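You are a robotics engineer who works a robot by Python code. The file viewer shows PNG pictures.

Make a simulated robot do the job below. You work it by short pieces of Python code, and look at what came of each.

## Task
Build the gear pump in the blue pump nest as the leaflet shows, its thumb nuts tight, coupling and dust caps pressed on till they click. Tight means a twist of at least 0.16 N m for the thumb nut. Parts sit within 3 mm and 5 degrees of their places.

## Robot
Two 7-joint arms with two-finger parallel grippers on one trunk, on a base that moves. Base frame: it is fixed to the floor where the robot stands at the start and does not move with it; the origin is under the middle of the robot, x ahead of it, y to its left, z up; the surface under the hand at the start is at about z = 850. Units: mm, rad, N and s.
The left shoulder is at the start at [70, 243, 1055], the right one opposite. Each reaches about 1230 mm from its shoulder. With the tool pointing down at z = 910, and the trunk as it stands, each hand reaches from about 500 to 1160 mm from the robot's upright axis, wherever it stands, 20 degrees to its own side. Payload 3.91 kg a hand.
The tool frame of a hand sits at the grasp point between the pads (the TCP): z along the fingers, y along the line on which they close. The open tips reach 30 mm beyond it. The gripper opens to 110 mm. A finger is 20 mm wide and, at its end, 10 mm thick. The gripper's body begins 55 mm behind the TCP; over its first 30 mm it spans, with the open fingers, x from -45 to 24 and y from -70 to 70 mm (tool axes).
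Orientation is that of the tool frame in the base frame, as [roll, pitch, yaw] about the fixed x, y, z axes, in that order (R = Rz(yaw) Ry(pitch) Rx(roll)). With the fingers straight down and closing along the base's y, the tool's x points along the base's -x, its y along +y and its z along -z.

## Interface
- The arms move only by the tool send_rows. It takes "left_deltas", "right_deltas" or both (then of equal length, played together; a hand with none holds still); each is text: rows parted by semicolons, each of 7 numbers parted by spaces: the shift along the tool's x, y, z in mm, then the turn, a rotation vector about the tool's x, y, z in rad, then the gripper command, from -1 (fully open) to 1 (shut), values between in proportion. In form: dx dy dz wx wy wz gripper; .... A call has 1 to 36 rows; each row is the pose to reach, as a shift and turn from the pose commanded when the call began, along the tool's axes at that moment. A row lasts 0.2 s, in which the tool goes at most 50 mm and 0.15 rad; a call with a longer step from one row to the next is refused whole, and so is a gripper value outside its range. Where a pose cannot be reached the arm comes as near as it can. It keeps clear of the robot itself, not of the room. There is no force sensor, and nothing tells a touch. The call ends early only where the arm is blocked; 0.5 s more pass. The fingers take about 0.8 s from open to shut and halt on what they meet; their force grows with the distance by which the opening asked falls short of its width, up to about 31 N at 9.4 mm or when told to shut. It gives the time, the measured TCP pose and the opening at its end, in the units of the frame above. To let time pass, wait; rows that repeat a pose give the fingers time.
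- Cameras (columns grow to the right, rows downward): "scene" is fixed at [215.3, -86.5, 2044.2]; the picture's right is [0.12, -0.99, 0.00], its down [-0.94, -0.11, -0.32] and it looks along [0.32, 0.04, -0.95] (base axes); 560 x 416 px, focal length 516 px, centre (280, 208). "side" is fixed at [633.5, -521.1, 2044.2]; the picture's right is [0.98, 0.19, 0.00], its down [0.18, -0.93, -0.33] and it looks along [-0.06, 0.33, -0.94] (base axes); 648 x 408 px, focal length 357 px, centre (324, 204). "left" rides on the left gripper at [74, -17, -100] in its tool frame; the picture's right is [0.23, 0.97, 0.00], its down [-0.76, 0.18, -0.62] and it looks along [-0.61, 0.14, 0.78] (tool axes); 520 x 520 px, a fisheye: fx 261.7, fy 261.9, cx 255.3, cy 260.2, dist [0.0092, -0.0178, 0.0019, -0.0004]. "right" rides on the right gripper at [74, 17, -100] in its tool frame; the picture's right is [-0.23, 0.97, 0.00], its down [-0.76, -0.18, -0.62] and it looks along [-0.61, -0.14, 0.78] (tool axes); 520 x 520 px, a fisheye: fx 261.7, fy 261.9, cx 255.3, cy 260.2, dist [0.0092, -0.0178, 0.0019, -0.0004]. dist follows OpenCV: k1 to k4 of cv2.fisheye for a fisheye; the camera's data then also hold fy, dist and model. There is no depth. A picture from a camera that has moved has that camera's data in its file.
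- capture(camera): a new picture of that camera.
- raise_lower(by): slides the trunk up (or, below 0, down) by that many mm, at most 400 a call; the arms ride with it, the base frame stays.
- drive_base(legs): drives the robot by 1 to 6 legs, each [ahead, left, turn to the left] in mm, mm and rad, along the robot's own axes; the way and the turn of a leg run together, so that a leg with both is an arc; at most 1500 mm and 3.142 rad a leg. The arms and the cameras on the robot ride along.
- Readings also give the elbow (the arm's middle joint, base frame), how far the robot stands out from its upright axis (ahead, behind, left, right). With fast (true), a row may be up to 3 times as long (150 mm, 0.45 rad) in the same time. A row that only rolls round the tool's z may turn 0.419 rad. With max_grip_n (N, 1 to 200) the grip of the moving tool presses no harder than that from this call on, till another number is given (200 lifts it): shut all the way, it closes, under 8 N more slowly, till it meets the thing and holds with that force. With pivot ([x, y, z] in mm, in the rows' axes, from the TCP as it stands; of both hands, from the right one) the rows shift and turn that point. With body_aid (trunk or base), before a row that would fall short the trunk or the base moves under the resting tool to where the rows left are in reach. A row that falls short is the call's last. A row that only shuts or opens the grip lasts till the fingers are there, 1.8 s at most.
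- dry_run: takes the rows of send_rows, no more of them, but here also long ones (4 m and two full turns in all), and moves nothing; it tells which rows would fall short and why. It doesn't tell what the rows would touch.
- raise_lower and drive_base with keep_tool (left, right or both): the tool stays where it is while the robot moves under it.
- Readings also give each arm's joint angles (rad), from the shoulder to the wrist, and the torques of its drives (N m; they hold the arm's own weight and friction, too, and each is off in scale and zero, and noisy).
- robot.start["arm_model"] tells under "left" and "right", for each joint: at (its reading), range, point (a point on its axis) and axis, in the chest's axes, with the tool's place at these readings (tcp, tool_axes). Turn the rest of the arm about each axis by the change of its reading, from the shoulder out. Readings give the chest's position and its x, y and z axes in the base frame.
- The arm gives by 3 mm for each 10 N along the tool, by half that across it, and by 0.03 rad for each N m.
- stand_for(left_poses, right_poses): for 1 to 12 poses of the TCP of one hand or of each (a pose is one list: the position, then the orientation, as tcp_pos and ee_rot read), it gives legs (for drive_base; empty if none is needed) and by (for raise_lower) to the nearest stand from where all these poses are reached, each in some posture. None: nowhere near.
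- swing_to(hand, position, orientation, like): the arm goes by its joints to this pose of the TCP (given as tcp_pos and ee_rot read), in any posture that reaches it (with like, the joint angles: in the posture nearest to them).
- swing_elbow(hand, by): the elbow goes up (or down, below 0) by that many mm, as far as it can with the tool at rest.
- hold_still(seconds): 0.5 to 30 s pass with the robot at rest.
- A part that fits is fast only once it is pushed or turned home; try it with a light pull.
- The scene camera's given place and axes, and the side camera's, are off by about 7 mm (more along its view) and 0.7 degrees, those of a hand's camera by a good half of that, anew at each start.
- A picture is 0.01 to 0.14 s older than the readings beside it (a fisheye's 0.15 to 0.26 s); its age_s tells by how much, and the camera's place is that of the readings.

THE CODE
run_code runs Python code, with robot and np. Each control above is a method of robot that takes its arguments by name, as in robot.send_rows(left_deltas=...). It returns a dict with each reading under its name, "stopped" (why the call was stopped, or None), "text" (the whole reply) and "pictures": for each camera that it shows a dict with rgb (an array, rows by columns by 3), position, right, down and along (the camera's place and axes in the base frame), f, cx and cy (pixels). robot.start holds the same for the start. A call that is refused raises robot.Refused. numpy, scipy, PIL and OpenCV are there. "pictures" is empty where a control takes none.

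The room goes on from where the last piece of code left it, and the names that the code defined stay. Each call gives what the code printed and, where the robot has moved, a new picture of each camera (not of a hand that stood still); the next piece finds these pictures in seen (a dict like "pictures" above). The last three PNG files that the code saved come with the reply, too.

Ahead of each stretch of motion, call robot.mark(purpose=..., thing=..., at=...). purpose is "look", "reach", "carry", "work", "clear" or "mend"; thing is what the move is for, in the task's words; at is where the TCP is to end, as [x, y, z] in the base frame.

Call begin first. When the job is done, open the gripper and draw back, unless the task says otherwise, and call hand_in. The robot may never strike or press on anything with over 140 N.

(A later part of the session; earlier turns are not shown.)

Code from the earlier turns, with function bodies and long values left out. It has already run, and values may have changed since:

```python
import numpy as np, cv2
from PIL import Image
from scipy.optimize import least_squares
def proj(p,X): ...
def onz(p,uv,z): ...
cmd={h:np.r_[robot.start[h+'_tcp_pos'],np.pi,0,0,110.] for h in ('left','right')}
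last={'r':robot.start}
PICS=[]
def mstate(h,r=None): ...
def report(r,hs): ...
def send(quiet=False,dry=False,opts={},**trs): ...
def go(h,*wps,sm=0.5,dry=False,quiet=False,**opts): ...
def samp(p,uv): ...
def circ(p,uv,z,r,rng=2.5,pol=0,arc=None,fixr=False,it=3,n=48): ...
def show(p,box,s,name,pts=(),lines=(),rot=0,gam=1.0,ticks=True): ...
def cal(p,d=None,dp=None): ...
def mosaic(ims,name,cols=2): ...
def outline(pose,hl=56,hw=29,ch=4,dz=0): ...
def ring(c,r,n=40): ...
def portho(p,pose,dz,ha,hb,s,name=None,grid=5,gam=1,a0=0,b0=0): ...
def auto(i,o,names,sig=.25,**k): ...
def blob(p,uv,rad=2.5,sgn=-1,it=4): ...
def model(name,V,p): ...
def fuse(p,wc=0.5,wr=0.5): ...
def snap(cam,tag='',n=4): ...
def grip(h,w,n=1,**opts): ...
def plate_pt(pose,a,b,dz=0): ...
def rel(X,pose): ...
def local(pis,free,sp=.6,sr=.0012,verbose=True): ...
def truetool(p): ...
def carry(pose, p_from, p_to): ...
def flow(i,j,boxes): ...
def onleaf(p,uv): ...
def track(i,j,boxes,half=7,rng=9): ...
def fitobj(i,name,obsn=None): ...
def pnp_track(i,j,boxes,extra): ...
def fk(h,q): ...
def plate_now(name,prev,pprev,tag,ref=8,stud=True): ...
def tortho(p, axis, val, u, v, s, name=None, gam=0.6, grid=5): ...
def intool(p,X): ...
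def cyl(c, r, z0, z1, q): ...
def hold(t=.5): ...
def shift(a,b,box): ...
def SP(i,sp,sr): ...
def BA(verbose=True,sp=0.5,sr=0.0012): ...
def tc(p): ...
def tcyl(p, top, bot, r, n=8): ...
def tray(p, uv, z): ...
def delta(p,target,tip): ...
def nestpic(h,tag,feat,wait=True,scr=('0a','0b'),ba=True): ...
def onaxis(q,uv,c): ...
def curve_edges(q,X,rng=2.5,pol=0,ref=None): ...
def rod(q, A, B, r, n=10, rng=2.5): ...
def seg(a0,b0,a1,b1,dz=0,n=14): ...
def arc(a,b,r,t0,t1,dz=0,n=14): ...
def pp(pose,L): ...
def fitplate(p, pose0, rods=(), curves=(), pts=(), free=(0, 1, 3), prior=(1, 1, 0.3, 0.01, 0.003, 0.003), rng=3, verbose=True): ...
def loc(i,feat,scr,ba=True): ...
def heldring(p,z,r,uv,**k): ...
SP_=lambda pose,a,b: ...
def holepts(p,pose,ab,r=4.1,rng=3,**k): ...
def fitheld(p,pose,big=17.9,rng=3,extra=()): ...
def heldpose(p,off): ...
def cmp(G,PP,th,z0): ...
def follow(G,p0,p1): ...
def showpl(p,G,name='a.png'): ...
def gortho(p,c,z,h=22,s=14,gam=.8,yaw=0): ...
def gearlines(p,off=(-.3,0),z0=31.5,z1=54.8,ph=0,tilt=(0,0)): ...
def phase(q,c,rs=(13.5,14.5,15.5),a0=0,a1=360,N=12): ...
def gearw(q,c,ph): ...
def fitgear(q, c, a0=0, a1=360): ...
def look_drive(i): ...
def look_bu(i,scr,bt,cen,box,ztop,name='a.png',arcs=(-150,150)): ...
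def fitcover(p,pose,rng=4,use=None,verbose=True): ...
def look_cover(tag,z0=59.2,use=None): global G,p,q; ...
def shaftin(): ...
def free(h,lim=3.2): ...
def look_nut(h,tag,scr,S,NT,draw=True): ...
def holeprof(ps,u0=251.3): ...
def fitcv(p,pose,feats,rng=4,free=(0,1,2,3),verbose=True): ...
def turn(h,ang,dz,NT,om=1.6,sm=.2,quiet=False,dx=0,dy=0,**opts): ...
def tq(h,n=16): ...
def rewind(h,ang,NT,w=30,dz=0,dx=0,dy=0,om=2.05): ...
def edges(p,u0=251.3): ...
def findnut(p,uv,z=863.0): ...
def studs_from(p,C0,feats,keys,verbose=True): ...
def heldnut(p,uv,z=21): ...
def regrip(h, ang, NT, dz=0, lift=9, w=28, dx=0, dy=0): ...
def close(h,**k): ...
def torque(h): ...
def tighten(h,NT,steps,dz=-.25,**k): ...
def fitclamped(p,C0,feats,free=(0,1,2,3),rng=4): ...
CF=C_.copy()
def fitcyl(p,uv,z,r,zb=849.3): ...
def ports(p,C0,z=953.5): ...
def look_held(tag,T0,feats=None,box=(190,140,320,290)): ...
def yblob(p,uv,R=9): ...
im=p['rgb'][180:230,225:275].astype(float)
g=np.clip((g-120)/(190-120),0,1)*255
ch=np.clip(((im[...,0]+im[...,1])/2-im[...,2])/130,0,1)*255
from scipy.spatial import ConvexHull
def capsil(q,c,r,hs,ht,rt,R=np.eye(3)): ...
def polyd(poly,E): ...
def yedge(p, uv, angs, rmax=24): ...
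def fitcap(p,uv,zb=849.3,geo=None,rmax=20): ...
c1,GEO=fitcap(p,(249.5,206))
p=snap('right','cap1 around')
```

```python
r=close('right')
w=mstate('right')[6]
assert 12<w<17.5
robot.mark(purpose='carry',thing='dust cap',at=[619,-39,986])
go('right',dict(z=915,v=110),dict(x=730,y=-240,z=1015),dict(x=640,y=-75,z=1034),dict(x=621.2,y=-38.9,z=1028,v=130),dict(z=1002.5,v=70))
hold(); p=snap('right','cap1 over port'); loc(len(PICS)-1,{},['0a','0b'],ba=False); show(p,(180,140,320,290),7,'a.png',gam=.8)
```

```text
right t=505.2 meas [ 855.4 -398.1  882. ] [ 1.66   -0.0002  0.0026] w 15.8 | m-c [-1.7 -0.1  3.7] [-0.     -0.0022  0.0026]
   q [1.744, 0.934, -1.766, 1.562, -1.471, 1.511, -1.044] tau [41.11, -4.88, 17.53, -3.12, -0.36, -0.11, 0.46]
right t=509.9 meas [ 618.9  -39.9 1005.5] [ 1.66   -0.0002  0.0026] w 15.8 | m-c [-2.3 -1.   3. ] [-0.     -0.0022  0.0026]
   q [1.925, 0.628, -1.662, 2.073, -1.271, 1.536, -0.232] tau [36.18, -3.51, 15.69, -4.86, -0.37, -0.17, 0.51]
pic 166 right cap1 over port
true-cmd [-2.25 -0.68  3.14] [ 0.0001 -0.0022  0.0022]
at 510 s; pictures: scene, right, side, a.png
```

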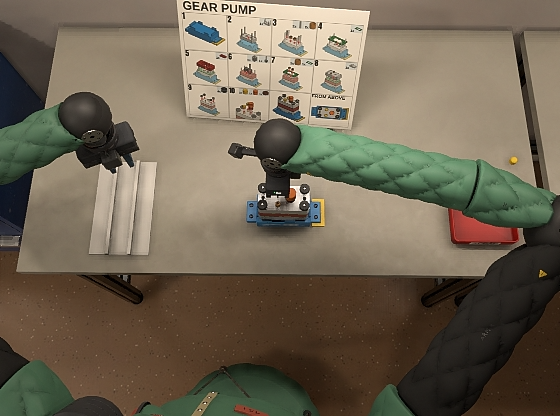

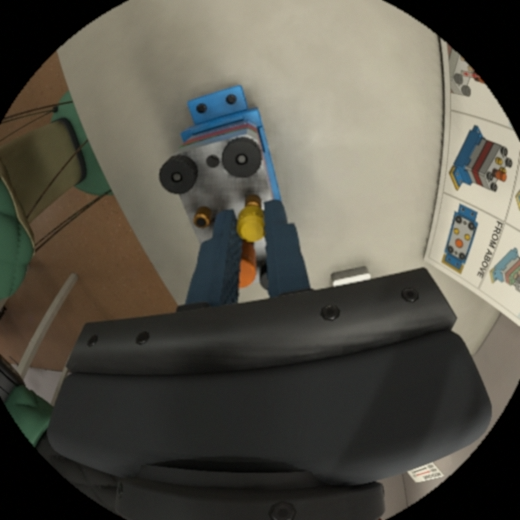

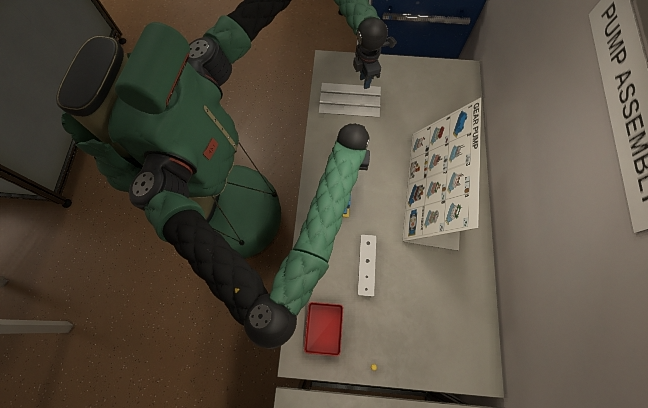

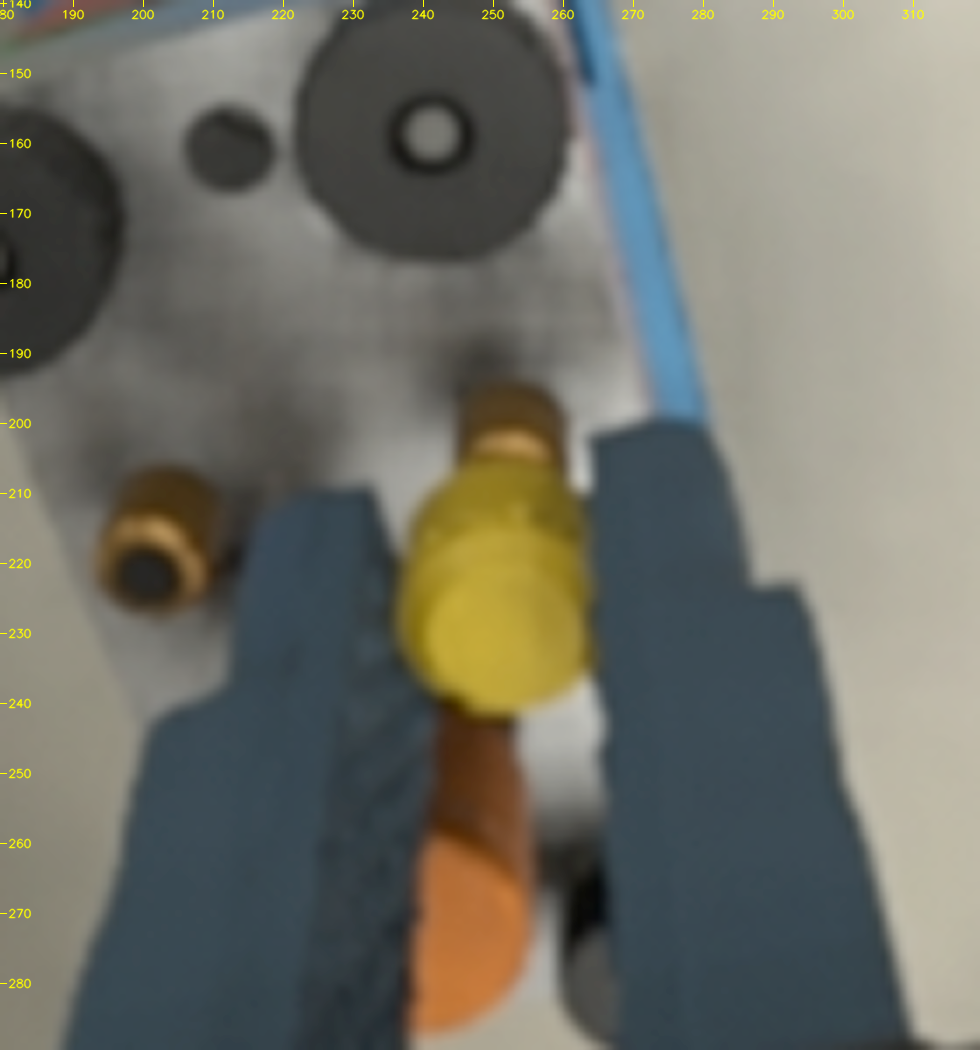

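```python
C=fitclamped(p,CF,['pn','ln','lf','dl'],rng=2.5); print(np.round(C,3))
C2=fitclamped(p,CF,['pn','ln','lf','dl'],free=(0,1,3),rng=2.5); print(np.round(C2,3))
q=cal(p); t,R=truetool(p)
for CC in (C,C2): print('far port',np.round(plate_pt(CC,-13,17,12),2))
# held cap: outline against the earlier picture, same z in tool
def heldcap(p,zt,uv=(251,224)):
    q=cal(p); t,R=truetool(p); B=t+R@np.array([0,0,zt])
    ang=np.radians(np.r_[np.linspace(-150,-115,8),np.linspace(-65,-35,8),np.linspace(-25,25,9),np.linspace(40,75,8),np.linspace(150,205,10)])
    E=yedge(p,uv,ang,21)
    f=lambda x:polyd(capsil(q,np.r_[x,B[2]],8,13,15,6),E); s=least_squares(f,B[:2],loss='cauchy',f_scale=.2); c=np.r_[s.x,B[2]]
    return c,E,capsil(q,c,8,13,15,6),np.median(abs(s.fun))
cb,E,S,rm=heldcap(p,32.9); print('held bottom',np.round(cb,2),np.round(intool(p,cb),2),rm)
PF=plate_pt(C2,-13,17,12)
def rg(c,r,n=60): a=np.linspace(0,2*np.pi,n); return proj(q,np.asarray(c)+r*np.stack([np.cos(a),np.sin(a),0*a],1))
PN=plate_pt(C2,-13,-17,12)
show(p,(185,180,285,255),11,'a.png',pts=E,lines=[np.vstack([S,S[:1]]),(rg(PF-[0,0,12],5.5),1),(rg(PF,4.1),1),(rg(PN-[0,0,12],5.5),1),(rg(PN,4.1),1)],gam=.7)
```

```text
pose [603.084 -53.159 953.826   0.082   0.      0.   ] +- [0.151 0.148 0.355 0.003] [[0.14, 0.0], [-0.25, -0.55], [-0.05, 0.01], [0.09, 0.34]]
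[603.084 -53.159 953.826   0.082   0.      0.   ]
pose [603.043 -53.299 953.448   0.083   0.      0.   ] +- [0.186 0.077 0.004] [[0.23, -0.08], [-0.13, -0.49], [-0.13, 0.06], [0.1, 0.4]]
[603.043 -53.299 953.448   0.083   0.      0.   ]
far port [618.96 -38.81 965.83]
far port [618.91 -38.93 965.45]
held bottom [618.59 -39.68 972.74] [-0.07 -0.29 32.9 ] 0.4539479342640474
at 510 s; pictures: a.png
```

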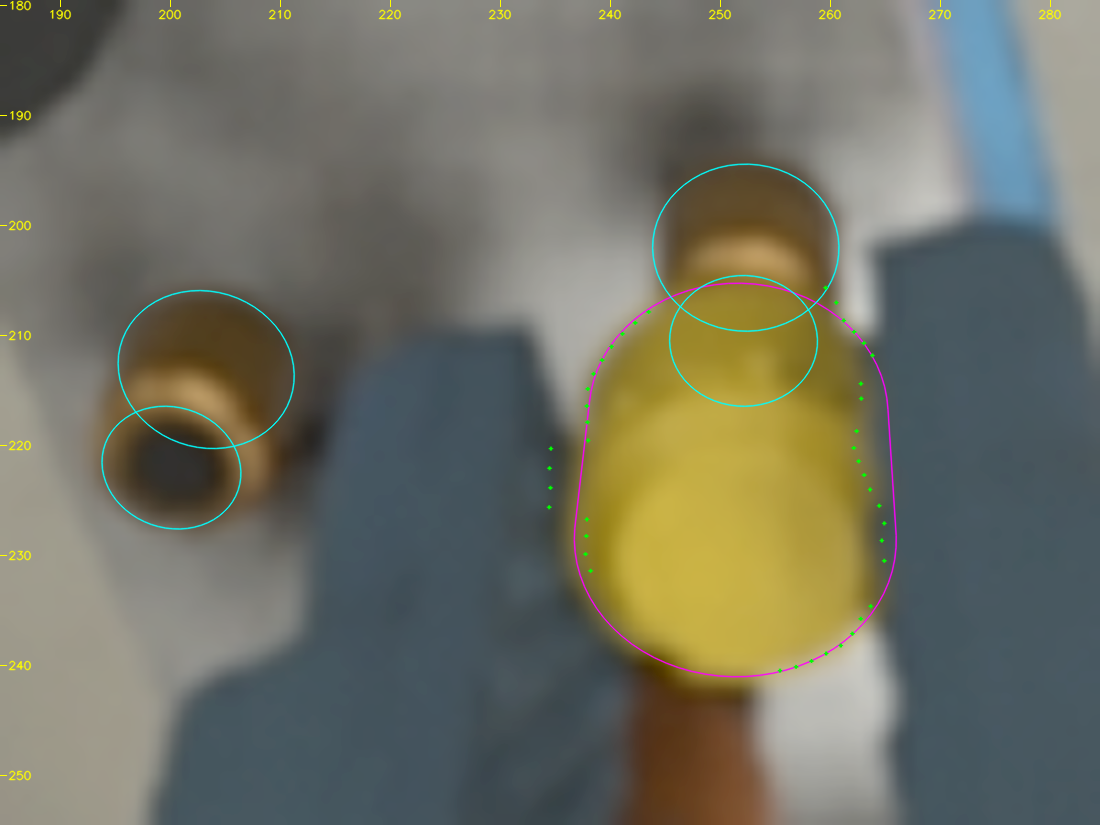

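```python
CB=np.array([-.07,-.29,32.9])
def look_cap(tag,box=(185,170,300,270)):
    hold(); report(last['r'],['right']); p=snap('right',tag); loc(len(PICS)-1,{},['0a','0b'],ba=False); t,R=truetool(p)
    print('held bottom',np.round(t+R@CB,2)); show(p,box,9,'a.png',gam=.7); return p
go('right',dict(dx=.5,dy=.55,dz=-5,v=18),dict(dz=-6,v=10),sm=.3,quiet=True)
p=look_cap('cap1 on')
```

```text
right t=512.3 meas [618.3 -38.8 995.6] [ 1.66   -0.0002  0.0026] w 15.8 | m-c [-3.4  -0.45  4.1 ] [-0.     -0.0022  0.0026]
   q [1.913, 0.627, -1.669, 2.079, -1.286, 1.527, -0.227] tau [37.99, -3.22, 15.54, -5.8, -0.44, -0.07, 0.54]
pic 167 right cap1 on
true-cmd [-2.61 -0.21  4.31] [-0.0001 -0.0017  0.0021]
held bottom [618.74 -38.65 962.91]
at 512 s; pictures: scene, right, side, a.png
```

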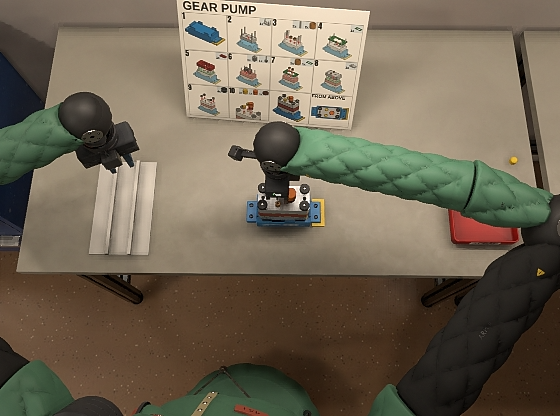

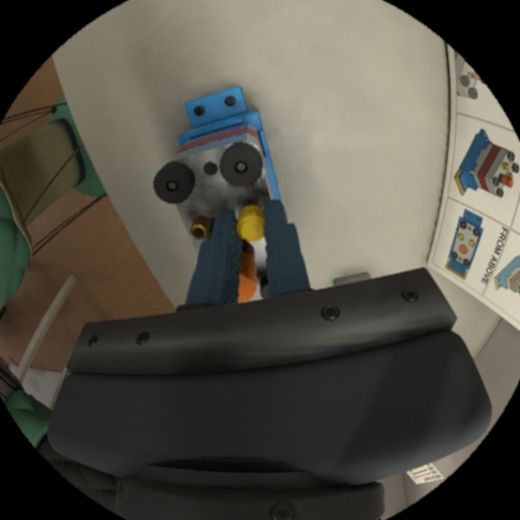

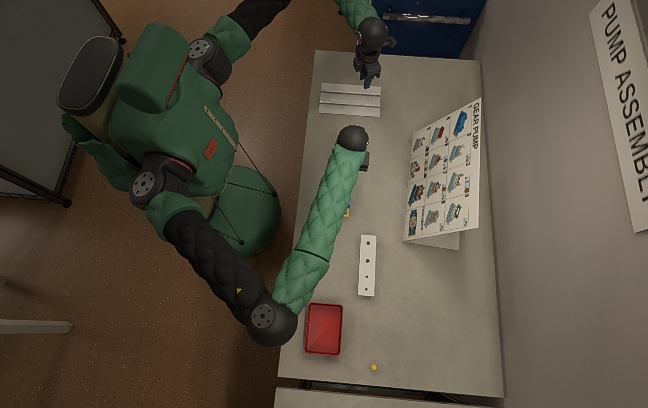

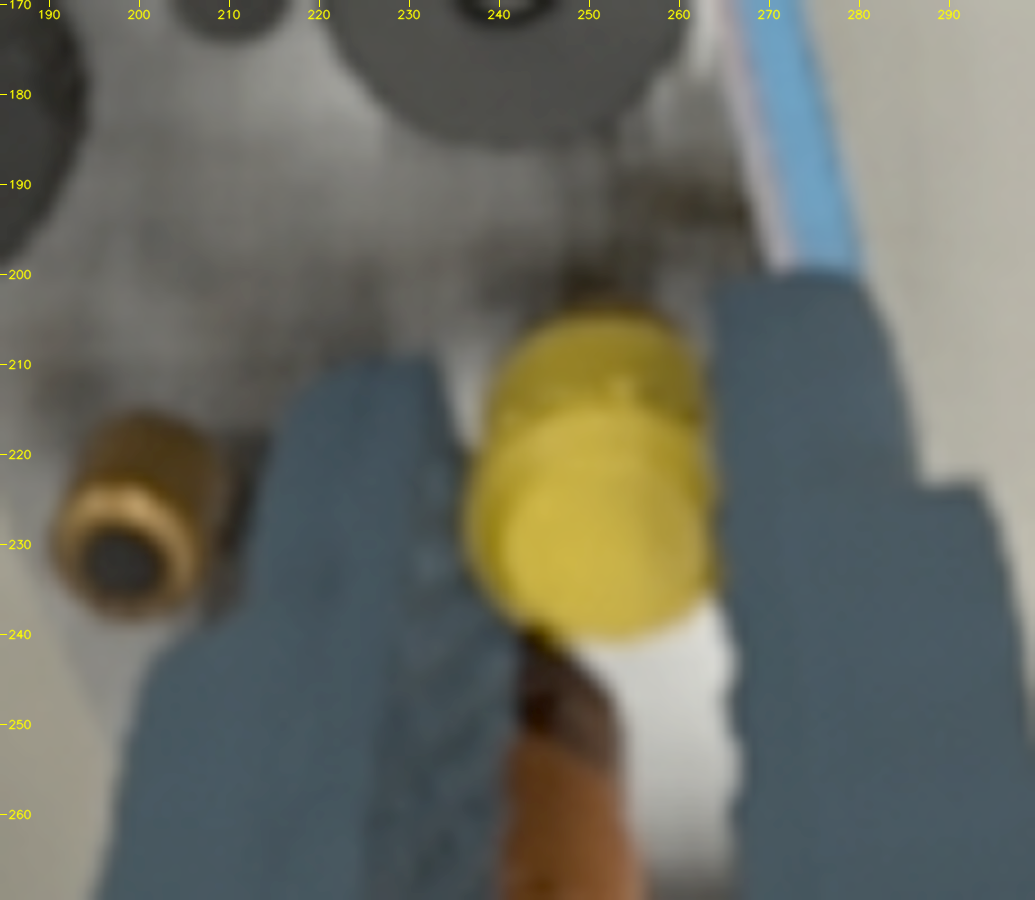

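```python
robot.mark(purpose='work',thing='dust cap: press on till it clicks',at=[619,-39,986])
go('right',dict(dx=.2,dz=-11.5,v=12),sm=.3,quiet=True)
p=look_cap('cap1 press')
```

```text
right t=514.4 meas [618.9 -38.5 987.5] [ 1.658  -0.0022  0.0024] w 15.8 | m-c [-3.   -0.15  7.5 ] [-0.002  -0.0042  0.0024]
   q [1.902, 0.625, -1.674, 2.08, -1.299, 1.522, -0.225] tau [30.28, -5.91, 9.94, -4.14, -0.36, -0.61, 0.51]
pic 168 right cap1 press
true-cmd [-2.6  -0.17  7.79] [-0.0016 -0.0036  0.0017]
held bottom [618.96 -38.67 954.89]
at 514 s; pictures: scene, right, side, a.png
```

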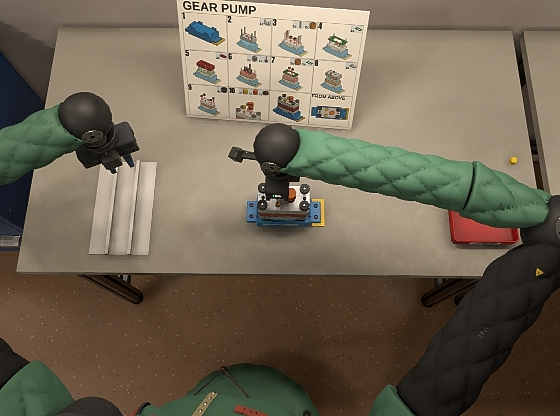

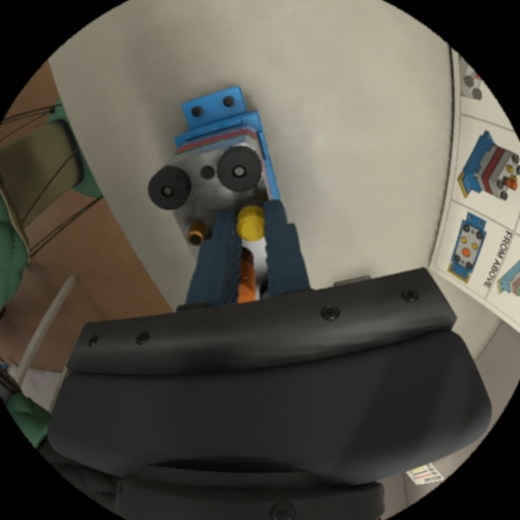

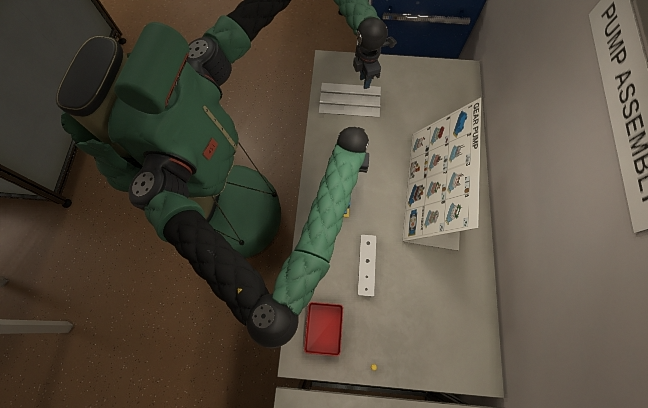

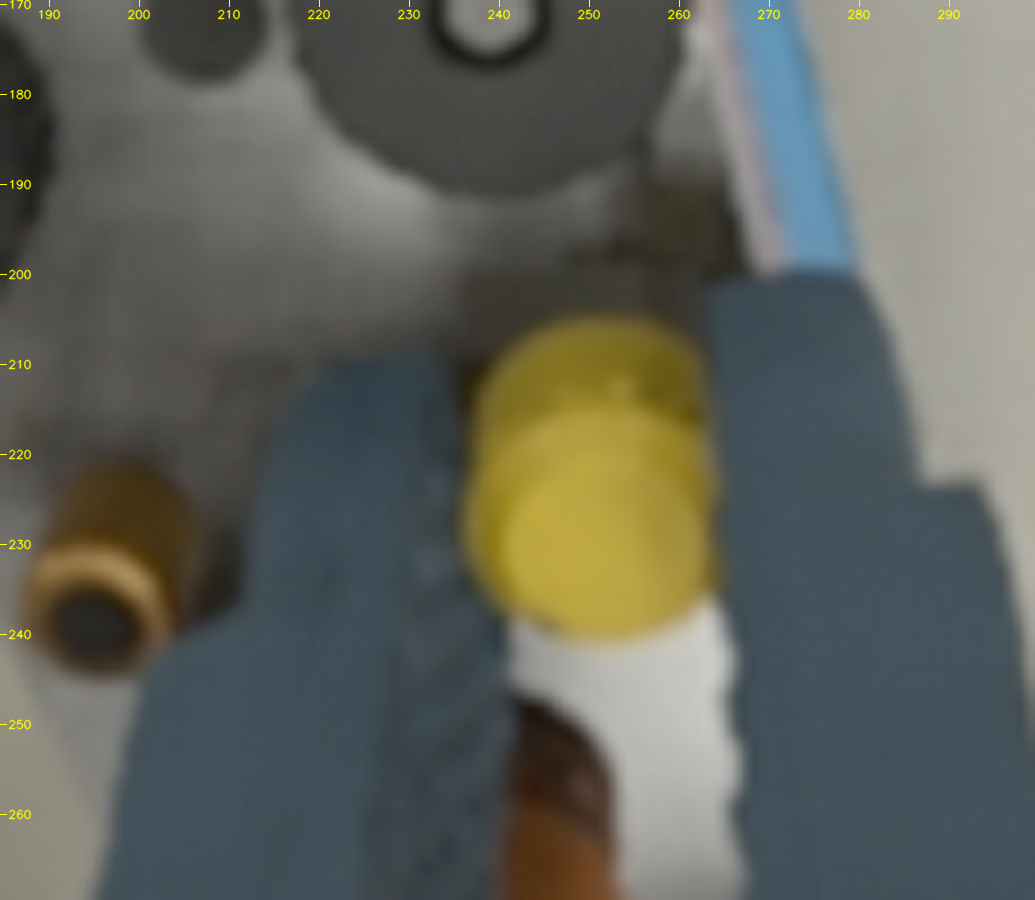

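```python
go('right',dict(dz=-5,v=12),sm=.3,quiet=True)
p=look_cap('cap1 press2')
```

```text
right t=515.9 meas [618.9 -38.5 987.1] [1.658  0.0009 0.0007] w 15.8 | m-c [-3.   -0.15 12.1 ] [-0.002  -0.0011  0.0007]
   q [1.899, 0.627, -1.672, 2.079, -1.302, 1.52, -0.227] tau [24.72, -4.04, 3.94, -3.54, -0.69, -0.56, 0.46]
pic 169 right cap1 press2
true-cmd [-2.77 -0.2  12.49] [-0.0015 -0.0013 -0.0007]
held bottom [618.87 -38.62 954.59]
at 516 s; pictures: scene, side, a.png
```

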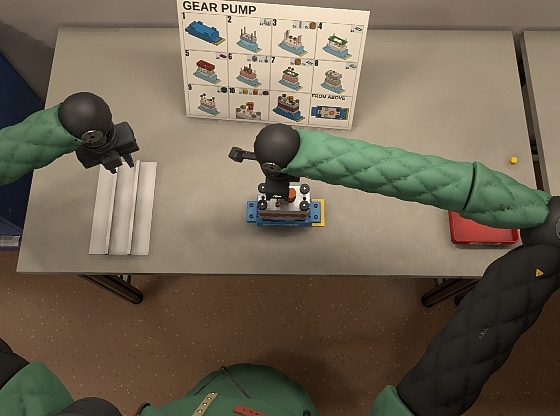

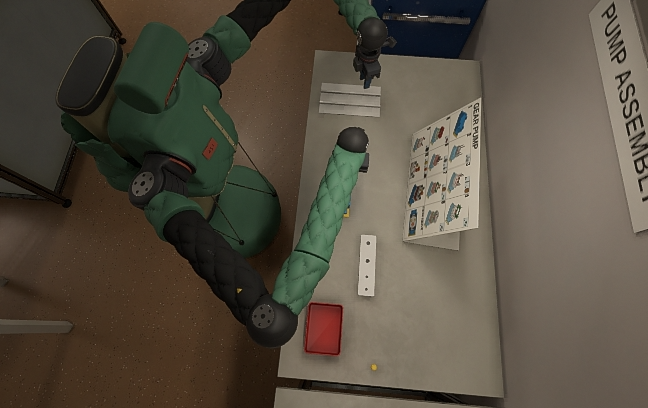

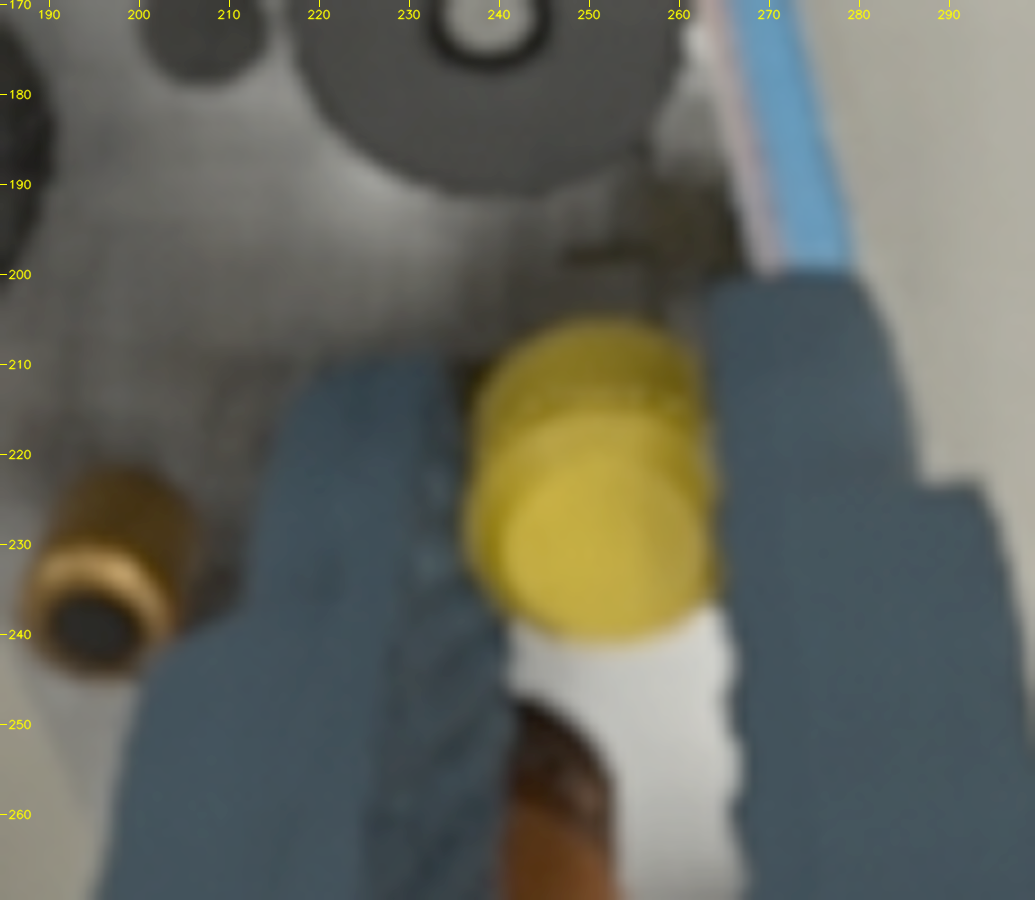

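```python
robot.mark(purpose='work',thing='dust cap: light pull to check it holds',at=[619,-39,988])
go('right',dict(z=986.0,v=18),sm=.3,quiet=True)
p=look_cap('cap1 pull')
```

```text
right t=517.5 meas [619.1 -38.4 987.2] [1.66   0.0005 0.0057] w 15.8 | m-c [-2.8  -0.05  1.2 ] [ 0.     -0.0015  0.0057]
   q [1.899, 0.627, -1.67, 2.079, -1.295, 1.524, -0.227] tau [38.47, -1.26, 17.55, -7.57, -1.31, -0.38, 0.41]
pic 170 right cap1 pull
true-cmd [-2.47 -0.19  1.73] [-0.0006 -0.0014  0.0054]
held bottom [618.97 -38.61 954.83]
at 518 s; pictures: scene, side, a.png
```

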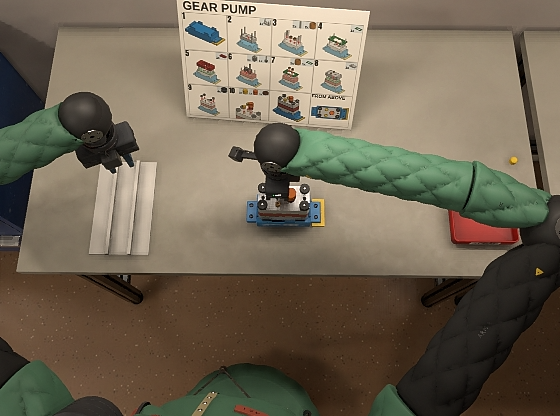

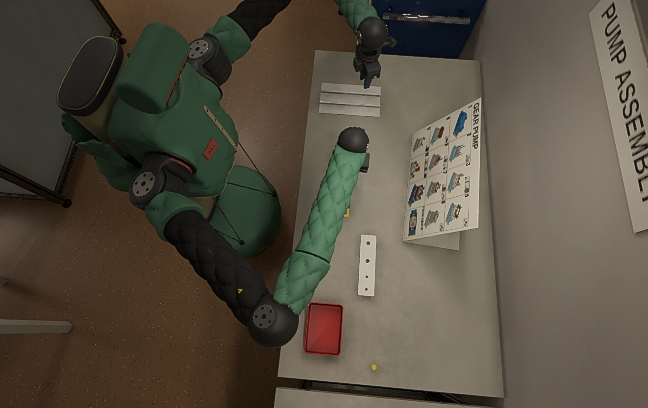

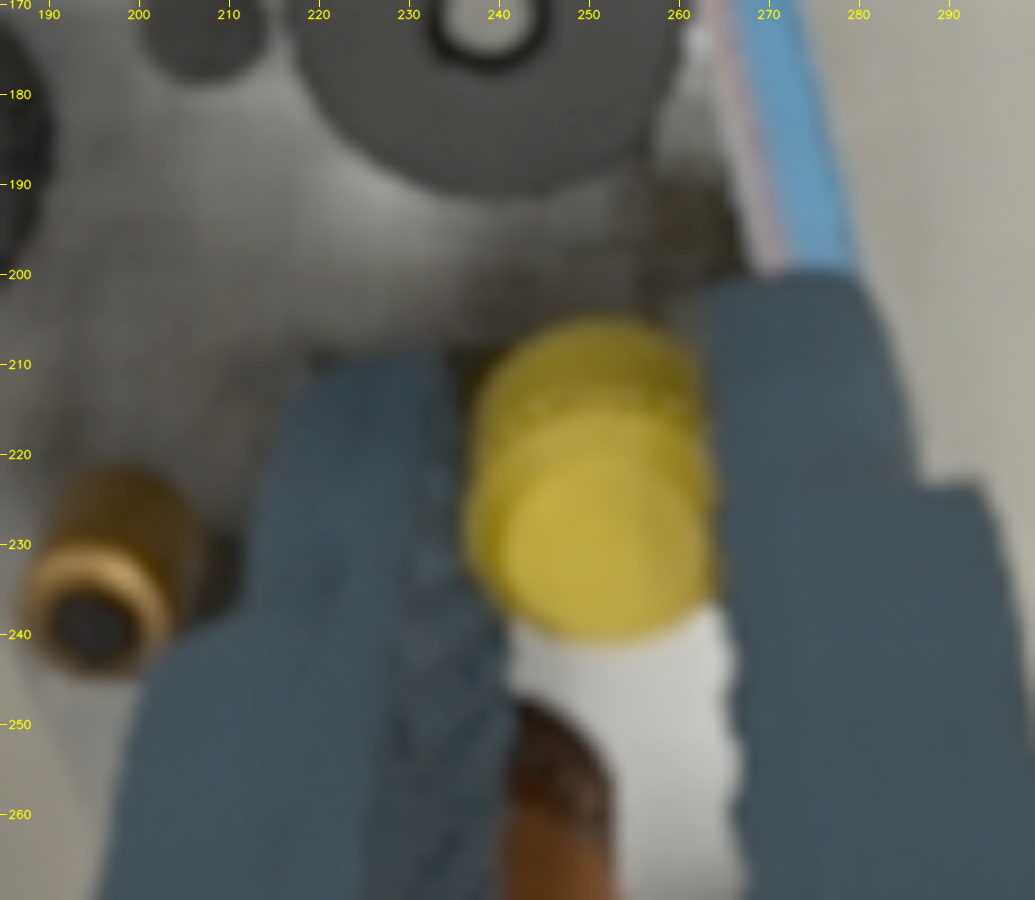

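```python
robot.mark(purpose='clear',thing='dust cap',at=[619,-39,1030])
r=cmd['right'].copy(); r[6]=23.5; send(right=np.array([r]),quiet=True)
wps=[dict(z=1034,v=110),dict(x=680,y=-220,z=1022,w=30),dict(x=804.3,y=-603.3,z=935),dict(z=901,v=120)]
d=go('right',*wps,dry=True)
assert 'every row is in reach' in d['text']
robot.mark(purpose='reach',thing='second dust cap',at=[802,-603,881])
go('right',*wps)
hold(); p=snap('right','cap2 hover')
c2,G=fitcap(p,proj(cal(p),[802,-603,856]),rmax=20); tc(p)
c2,G=fitcap(p,proj(cal(p),c2+[0,0,7]),geo=GEO,rmax=20)
```

```text
21 rows; every row is in reach
right t=523.3 meas [ 800.9 -605.6  903.9] [ 1.66    0.004  -0.0002] w 29.6 | m-c [-3.4 -2.3  2.9] [-0.      0.002  -0.0002]
   q [1.773, 1.178, -1.752, 1.511, -1.494, 1.573, -1.333] tau [32.81, -7.31, 17.59, -3.29, -0.46, 0.05, 0.58]
pic 171 right cap2 hover
cap [ 801.03 -604.93  849.3 ] geo [ 8.38 11.76 13.76  6.38] rms 0.155 bottom in tool [-0.78  0.19 55.68]
true-cmd [-3.55 -1.11  3.98] [ 0.0002  0.0024 -0.0004]
cap [ 801.04 -604.74  849.3 ] geo [ 8.22 12.41 14.41  6.22] rms 0.194 bottom in tool [-0.6   0.21 55.68]
at 524 s; pictures: scene, right, side, a.png
```

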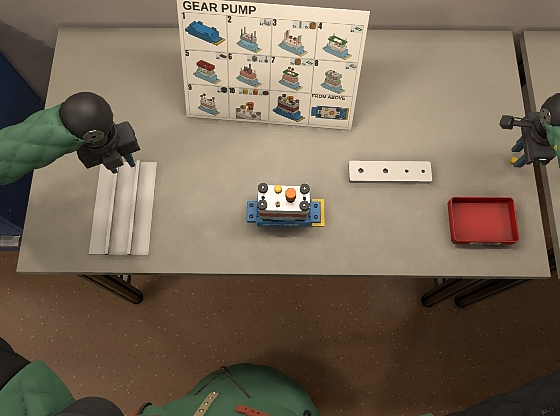

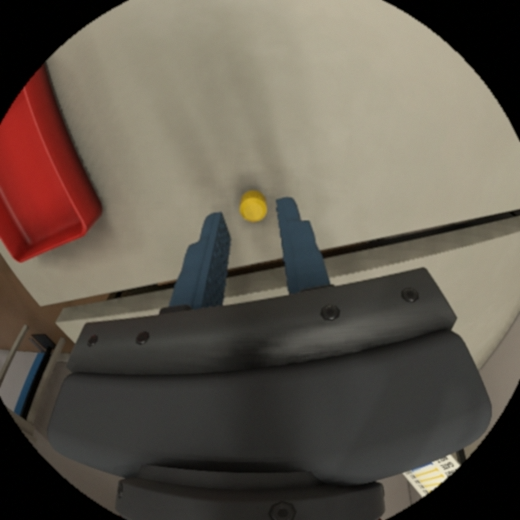

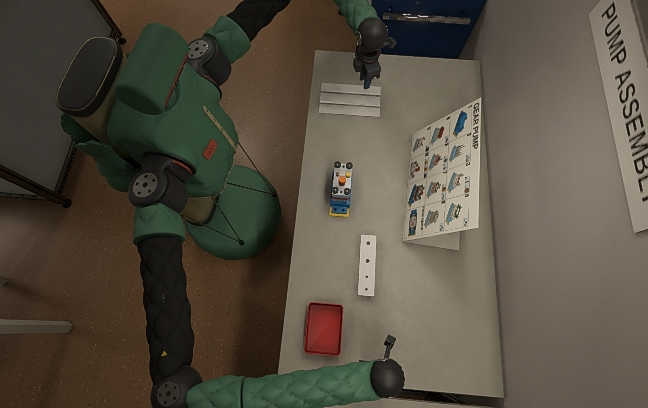

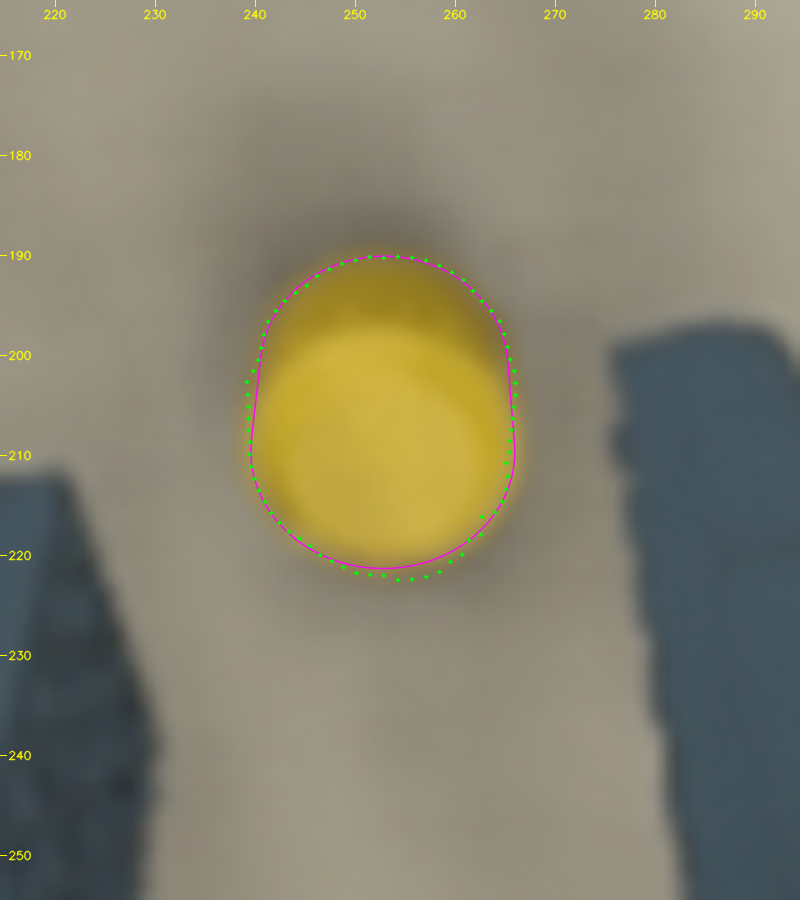

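```python
go('right',dict(x=804.0,y=-604.0,z=878.2,w=25,v=45))
hold(); p=snap('right','cap2 around'); c2b,G2=fitcap(p,proj(cal(p),c2+[0,0,7]),rmax=21); tc(p)
```

```text
right t=525.4 meas [ 803.8 -601.2  878.8] [1.66   0.0068 0.0022] w 25.7 | m-c [-0.2  2.8  0.6] [0.     0.0048 0.0022]
   q [1.742, 1.176, -1.754, 1.511, -1.501, 1.541, -1.332] tau [33.2, -5.04, 17.55, -2.38, -0.43, -0.1, 0.6]
pic 172 right cap2 around
cap [ 801.77 -604.05  849.3 ] geo [ 8.35  9.33 11.33  6.35] rms 0.276 bottom in tool [-2.49 -1.86 30.63]
true-cmd [-0.53  2.41  1.74] [0.0011 0.0039 0.0019]
at 526 s; pictures: scene, right, side, a.png
```

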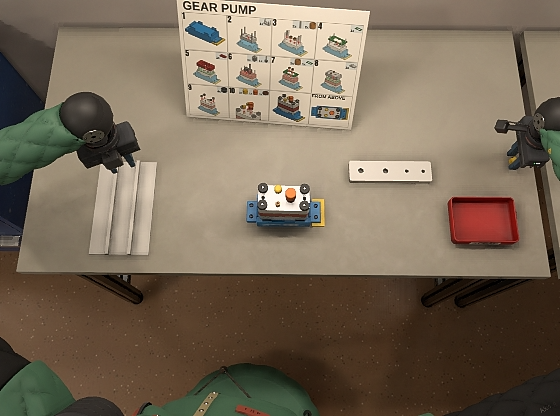

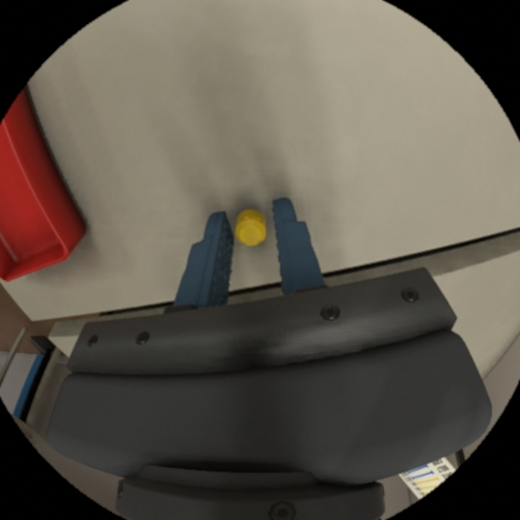

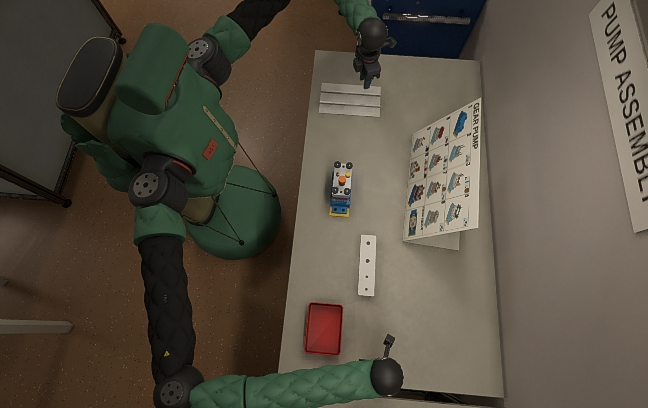

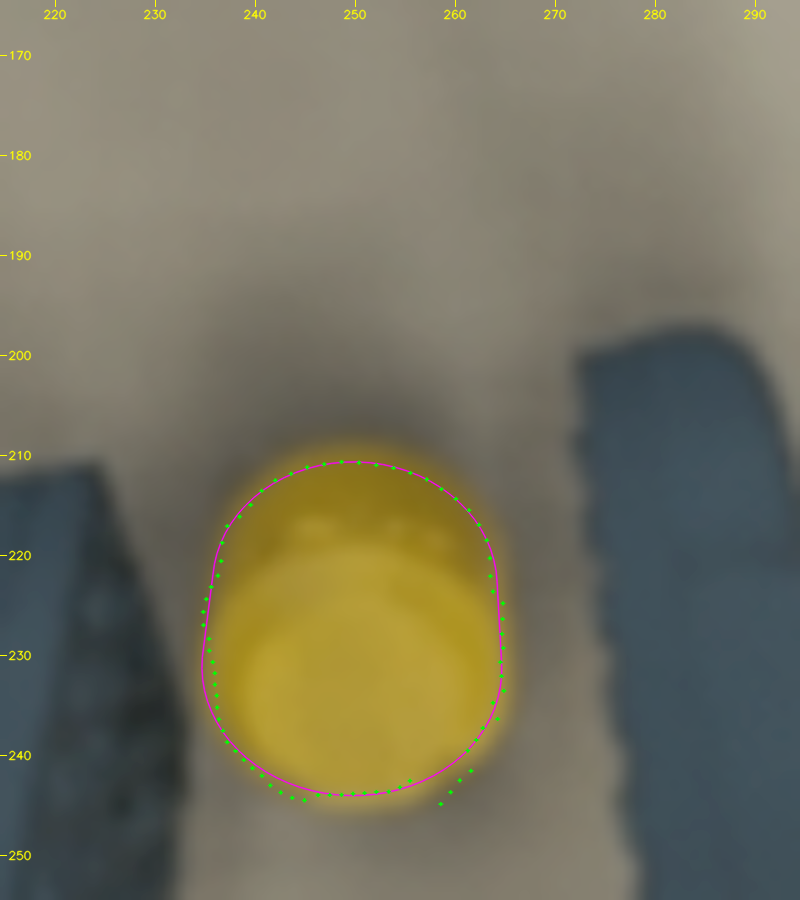

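```python
go('right',dict(dx=-1.4,dy=-1.7,dz=1.6,t=.2),sm=.2)
r=close('right'); p0=snap('right','cap2 gripped'); t0,R0=truetool(p0); zt2=t0[2]-849.3; print('bottom z in tool',zt2)
w=mstate('right')[6]
assert 12<w<17.5
robot.mark(purpose='carry',thing='second dust cap',at=[585,-42,986])
go('right',dict(z=925,v=120),dict(x=680,y=-260,z=1018),dict(x=603,y=-80,z=1035),dict(x=587.5,y=-41.5,z=1028,v=130),dict(z=1002,v=70))
hold(); p=snap('right','cap2 over port'); loc(len(PICS)-1,{},['0a','0b'],ba=False); show(p,(190,130,340,280),7,'a.png',gam=.8)
```

```text
right t=526.5 meas [ 800.6 -604.8  881.2] [1.66   0.0068 0.0022] w 25.7 | m-c [-2.   0.9  1.4] [0.     0.0048 0.0022]
   q [1.742, 1.182, -1.752, 1.513, -1.503, 1.545, -1.335] tau [32.9, -6.75, 18.31, -2.51, -0.29, -0.01, 0.45]
right t=527.1 meas [ 800.8 -605.5  882.8] [ 1.661  -0.0011  0.0015] w 15.9 | m-c [-1.8  0.2  3. ] [ 0.001  -0.0031  0.0015]
   q [1.745, 1.18, -1.754, 1.515, -1.51, 1.548, -1.332] tau [32.41, -5.89, 18.06, -2.41, -0.24, -0.1, 0.51]
pic 173 right cap2 gripped
bottom z in tool 33.85757218339984
right t=532.6 meas [ 586.4  -41.1 1004.1] [1.66   0.0038 0.0019] w 15.9 | m-c [-1.1  0.4  2.1] [0.     0.0018 0.0019]
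   q [1.929, 0.642, -1.649, 2.143, -1.264, 1.531, -0.176] tau [35.75, -3.55, 15.0, -6.14, -0.45, -0.07, 0.56]
pic 174 right cap2 over port
true-cmd [-0.83  0.79  2.28] [0.0001 0.0001 0.0016]
at 533 s; pictures: scene, right, side, a.png
```

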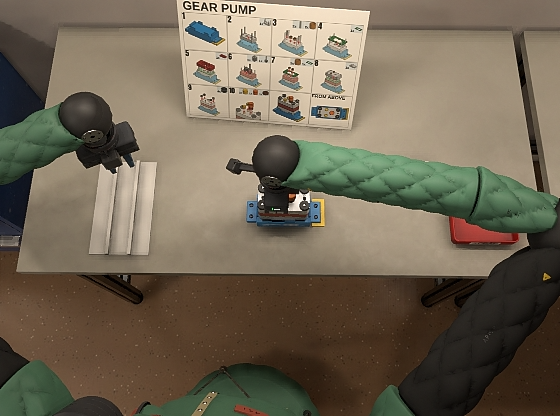

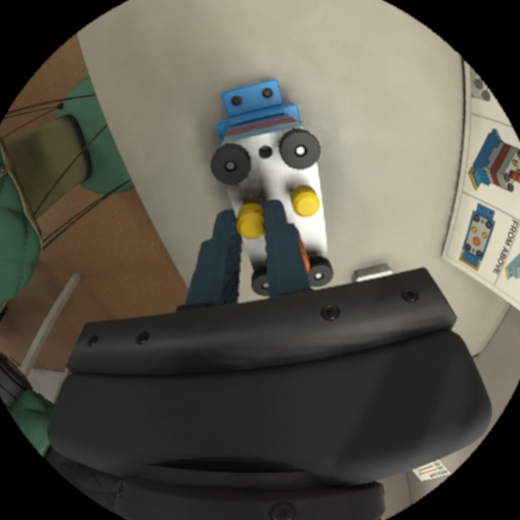

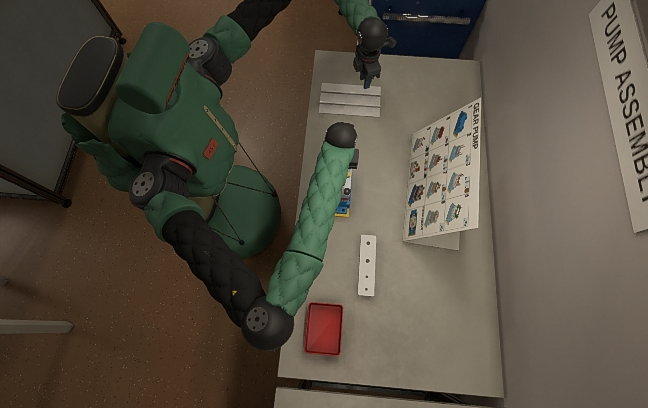

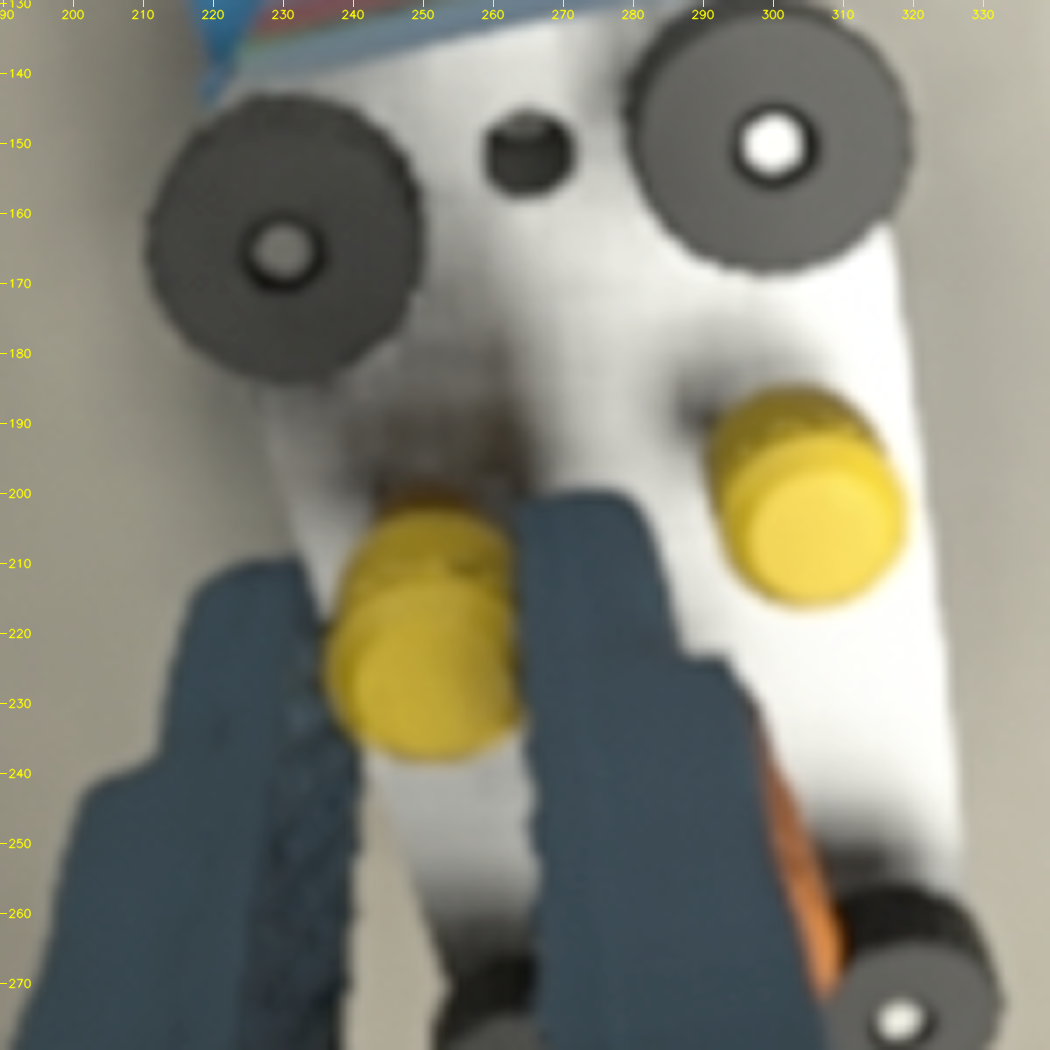

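```python
p1=PICS[166]
Ca=fitclamped(p1,CF,['ln','lf','dl','pn'],free=(0,1,3),rng=2.5)
Cb=fitclamped(p,CF,['ln','lf','dl','rf'],free=(0,1,3),rng=2.5)
Cc=fitclamped(p,CF,['ln','lf','dl','rf'],free=(0,1,2,3),rng=2.5)
Cd=fitclamped(p,CF,['ln','lf','dl'],free=(0,1,3),rng=2.5)
Ce=fitclamped(p1,CF,['ln','lf','dl'],free=(0,1,3),rng=2.5)
for nm,CC in zip('abcde',(Ca,Cb,Cc,Cd,Ce)): print(nm,'near',np.round(plate_pt(CC,-13,-17,12),2),'far',np.round(plate_pt(CC,-13,17,12),2))
q1=cal(p1); print('near port direct (earlier picture)',np.round(circ(q1,np.array([200.3,221.8]),965.5,3.1,rng=1.2,pol=1)['c'],2))
for pp in (PICS[167],PICS[168]): print(np.round(circ(cal(pp),np.r_[585.2,-41.7,965.5],965.5,3.1,rng=1.2,pol=1)['c'],2))
# held cap: yellow centroid, against the first cap's
def ycen(p,box=(232,198,268,246)):
    x0,y0,x1,y1=box; im=p['rgb'][y0:y1,x0:x1].astype(float); s=np.clip(((im[...,0]+im[...,1])/2-im[...,2])/((im[...,0]+im[...,1])/2+1),0,1); s=np.clip((s-.3)/.2,0,1)*(im[...,1]>80)
    Y,X=np.mgrid[y0:y1,x0:x1]; return np.array([(s*X).sum(),(s*Y).sum()])/s.sum(),s.sum()
for k in (166,167,168,170,173,174): print(k,ycen(PICS[k]))
q=cal(p); t,R=truetool(p)
for B in ([-.07,-.29,32.9],[-.07,-.29,33.9],[.93,-.29,33.9],[.93,.71,33.9]): print(B,np.round(proj(q,t+R@(np.array(B)-[0,0,8])),2))
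```

```text
pose [603.043 -53.299 953.448   0.083   0.      0.   ] +- [0.186 0.077 0.004] [[-0.13, -0.49], [-0.13, 0.06], [0.1, 0.4], [0.23, -0.08]]
pose [603.576 -53.308 953.448   0.093   0.      0.   ] +- [0.066 0.066 0.001] [[0.05, -0.05], [-0.22, -0.11], [0.14, 0.52], [-0.03, -0.02]]
pose [603.575 -53.245 953.603   0.093   0.      0.   ] +- [0.063 0.117 0.228 0.001] [[0.02, -0.08], [-0.17, -0.15], [0.14, 0.49], [0.0, 0.06]]
pose [603.496 -53.312 953.448   0.092   0.      0.   ] +- [0.181 0.074 0.004] [[0.03, -0.11], [-0.21, -0.06], [0.13, 0.52]]
pose [603.43  -53.349 953.448   0.091   0.      0.   ] +- [0.186 0.076 0.004] [[0.01, -0.12], [-0.16, -0.05], [0.15, 0.53]]
a near [585.02 -41.76 965.45] far [618.91 -38.93 965.45]
b near [585.44 -41.95 965.45] far [619.29 -38.78 965.45]
c near [585.44 -41.88 965.6 ] far [619.29 -38.72 965.6 ]
d near [585.38 -41.92 965.45] far [619.24 -38.81 965.45]
e near [585.32 -41.95 965.45] far [619.17 -38.85 965.45]
near port direct (earlier picture) [584.89 -41.75 965.5 ]
[584.78 -42.4  965.5 ]
[584.87 -41.94 965.5 ]
166 (array([250.33804087, 223.21402233]), np.float64(784.7166035354577))
167 (array([250.10805306, 224.04199148]), np.float64(748.9271370484464))
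168 (array([250.37488212, 226.05713363]), np.float64(623.8160174183902))
170 (array([250.52411465, 226.14733874]), np.float64(639.0379015411689))
173 (array([250.83865037, 221.39043741]), np.float64(862.3411509718163))
174 (array([249.76503731, 221.55477055]), np.float64(755.8234381178328))
[-0.07, -0.29, 32.9] [251.48 224.28]
[-0.07, -0.29, 33.9] [251.5  223.39]
[0.93, -0.29, 33.9] [251.07 221.9 ]
[0.93, 0.71, 33.9] [252.8  221.54]
at 533 s; pictures: none, as the robot has not moved
```

```python
from scipy.ndimage import map_coordinates
def rr(pp): return pp['rgb'][...,0].astype(float)-pp['rgb'][...,2]
for k in (166,167,168,170,173,174):
    a=rr(PICS[k])[195:250,248:256].mean(1); ys=np.arange(195,250)
    g=np.gradient(a); 
    i=g[:18].argmax(); j=g[30:].argmin()+30
    f=lambda i:ys[i]+.5*(g[i-1]-g[i+1])/(g[i-1]-2*g[i]+g[i+1])
    print(k,round(f(i),2),round(f(j),2))
CB2=np.array([1.25,-.3,33.9])
print('held bottom',np.round(t+R@CB2,2),'delta',np.round(delta(p,[585.15,-41.85,965.5],CB2),2))
S=capsil(q,t+R@CB2,8,13,15,6); PN=np.array([585.15,-41.85,965.5])
show(p,(215,175,295,250),12,'a.png',lines=[np.vstack([S,S[:1]]),(rg(PN-[0,0,12],5.5),1)],gam=.6)
```

```text
166 201.14 241.16
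167 204.82 240.86
168 205.22 240.86
170 205.52 241.04
173 203.27 238.65
174 202.82 238.06
held bottom [586.21 -39.42 970.39] delta [-1.06 -2.43 -4.89]
at 533 s; pictures: a.png
```

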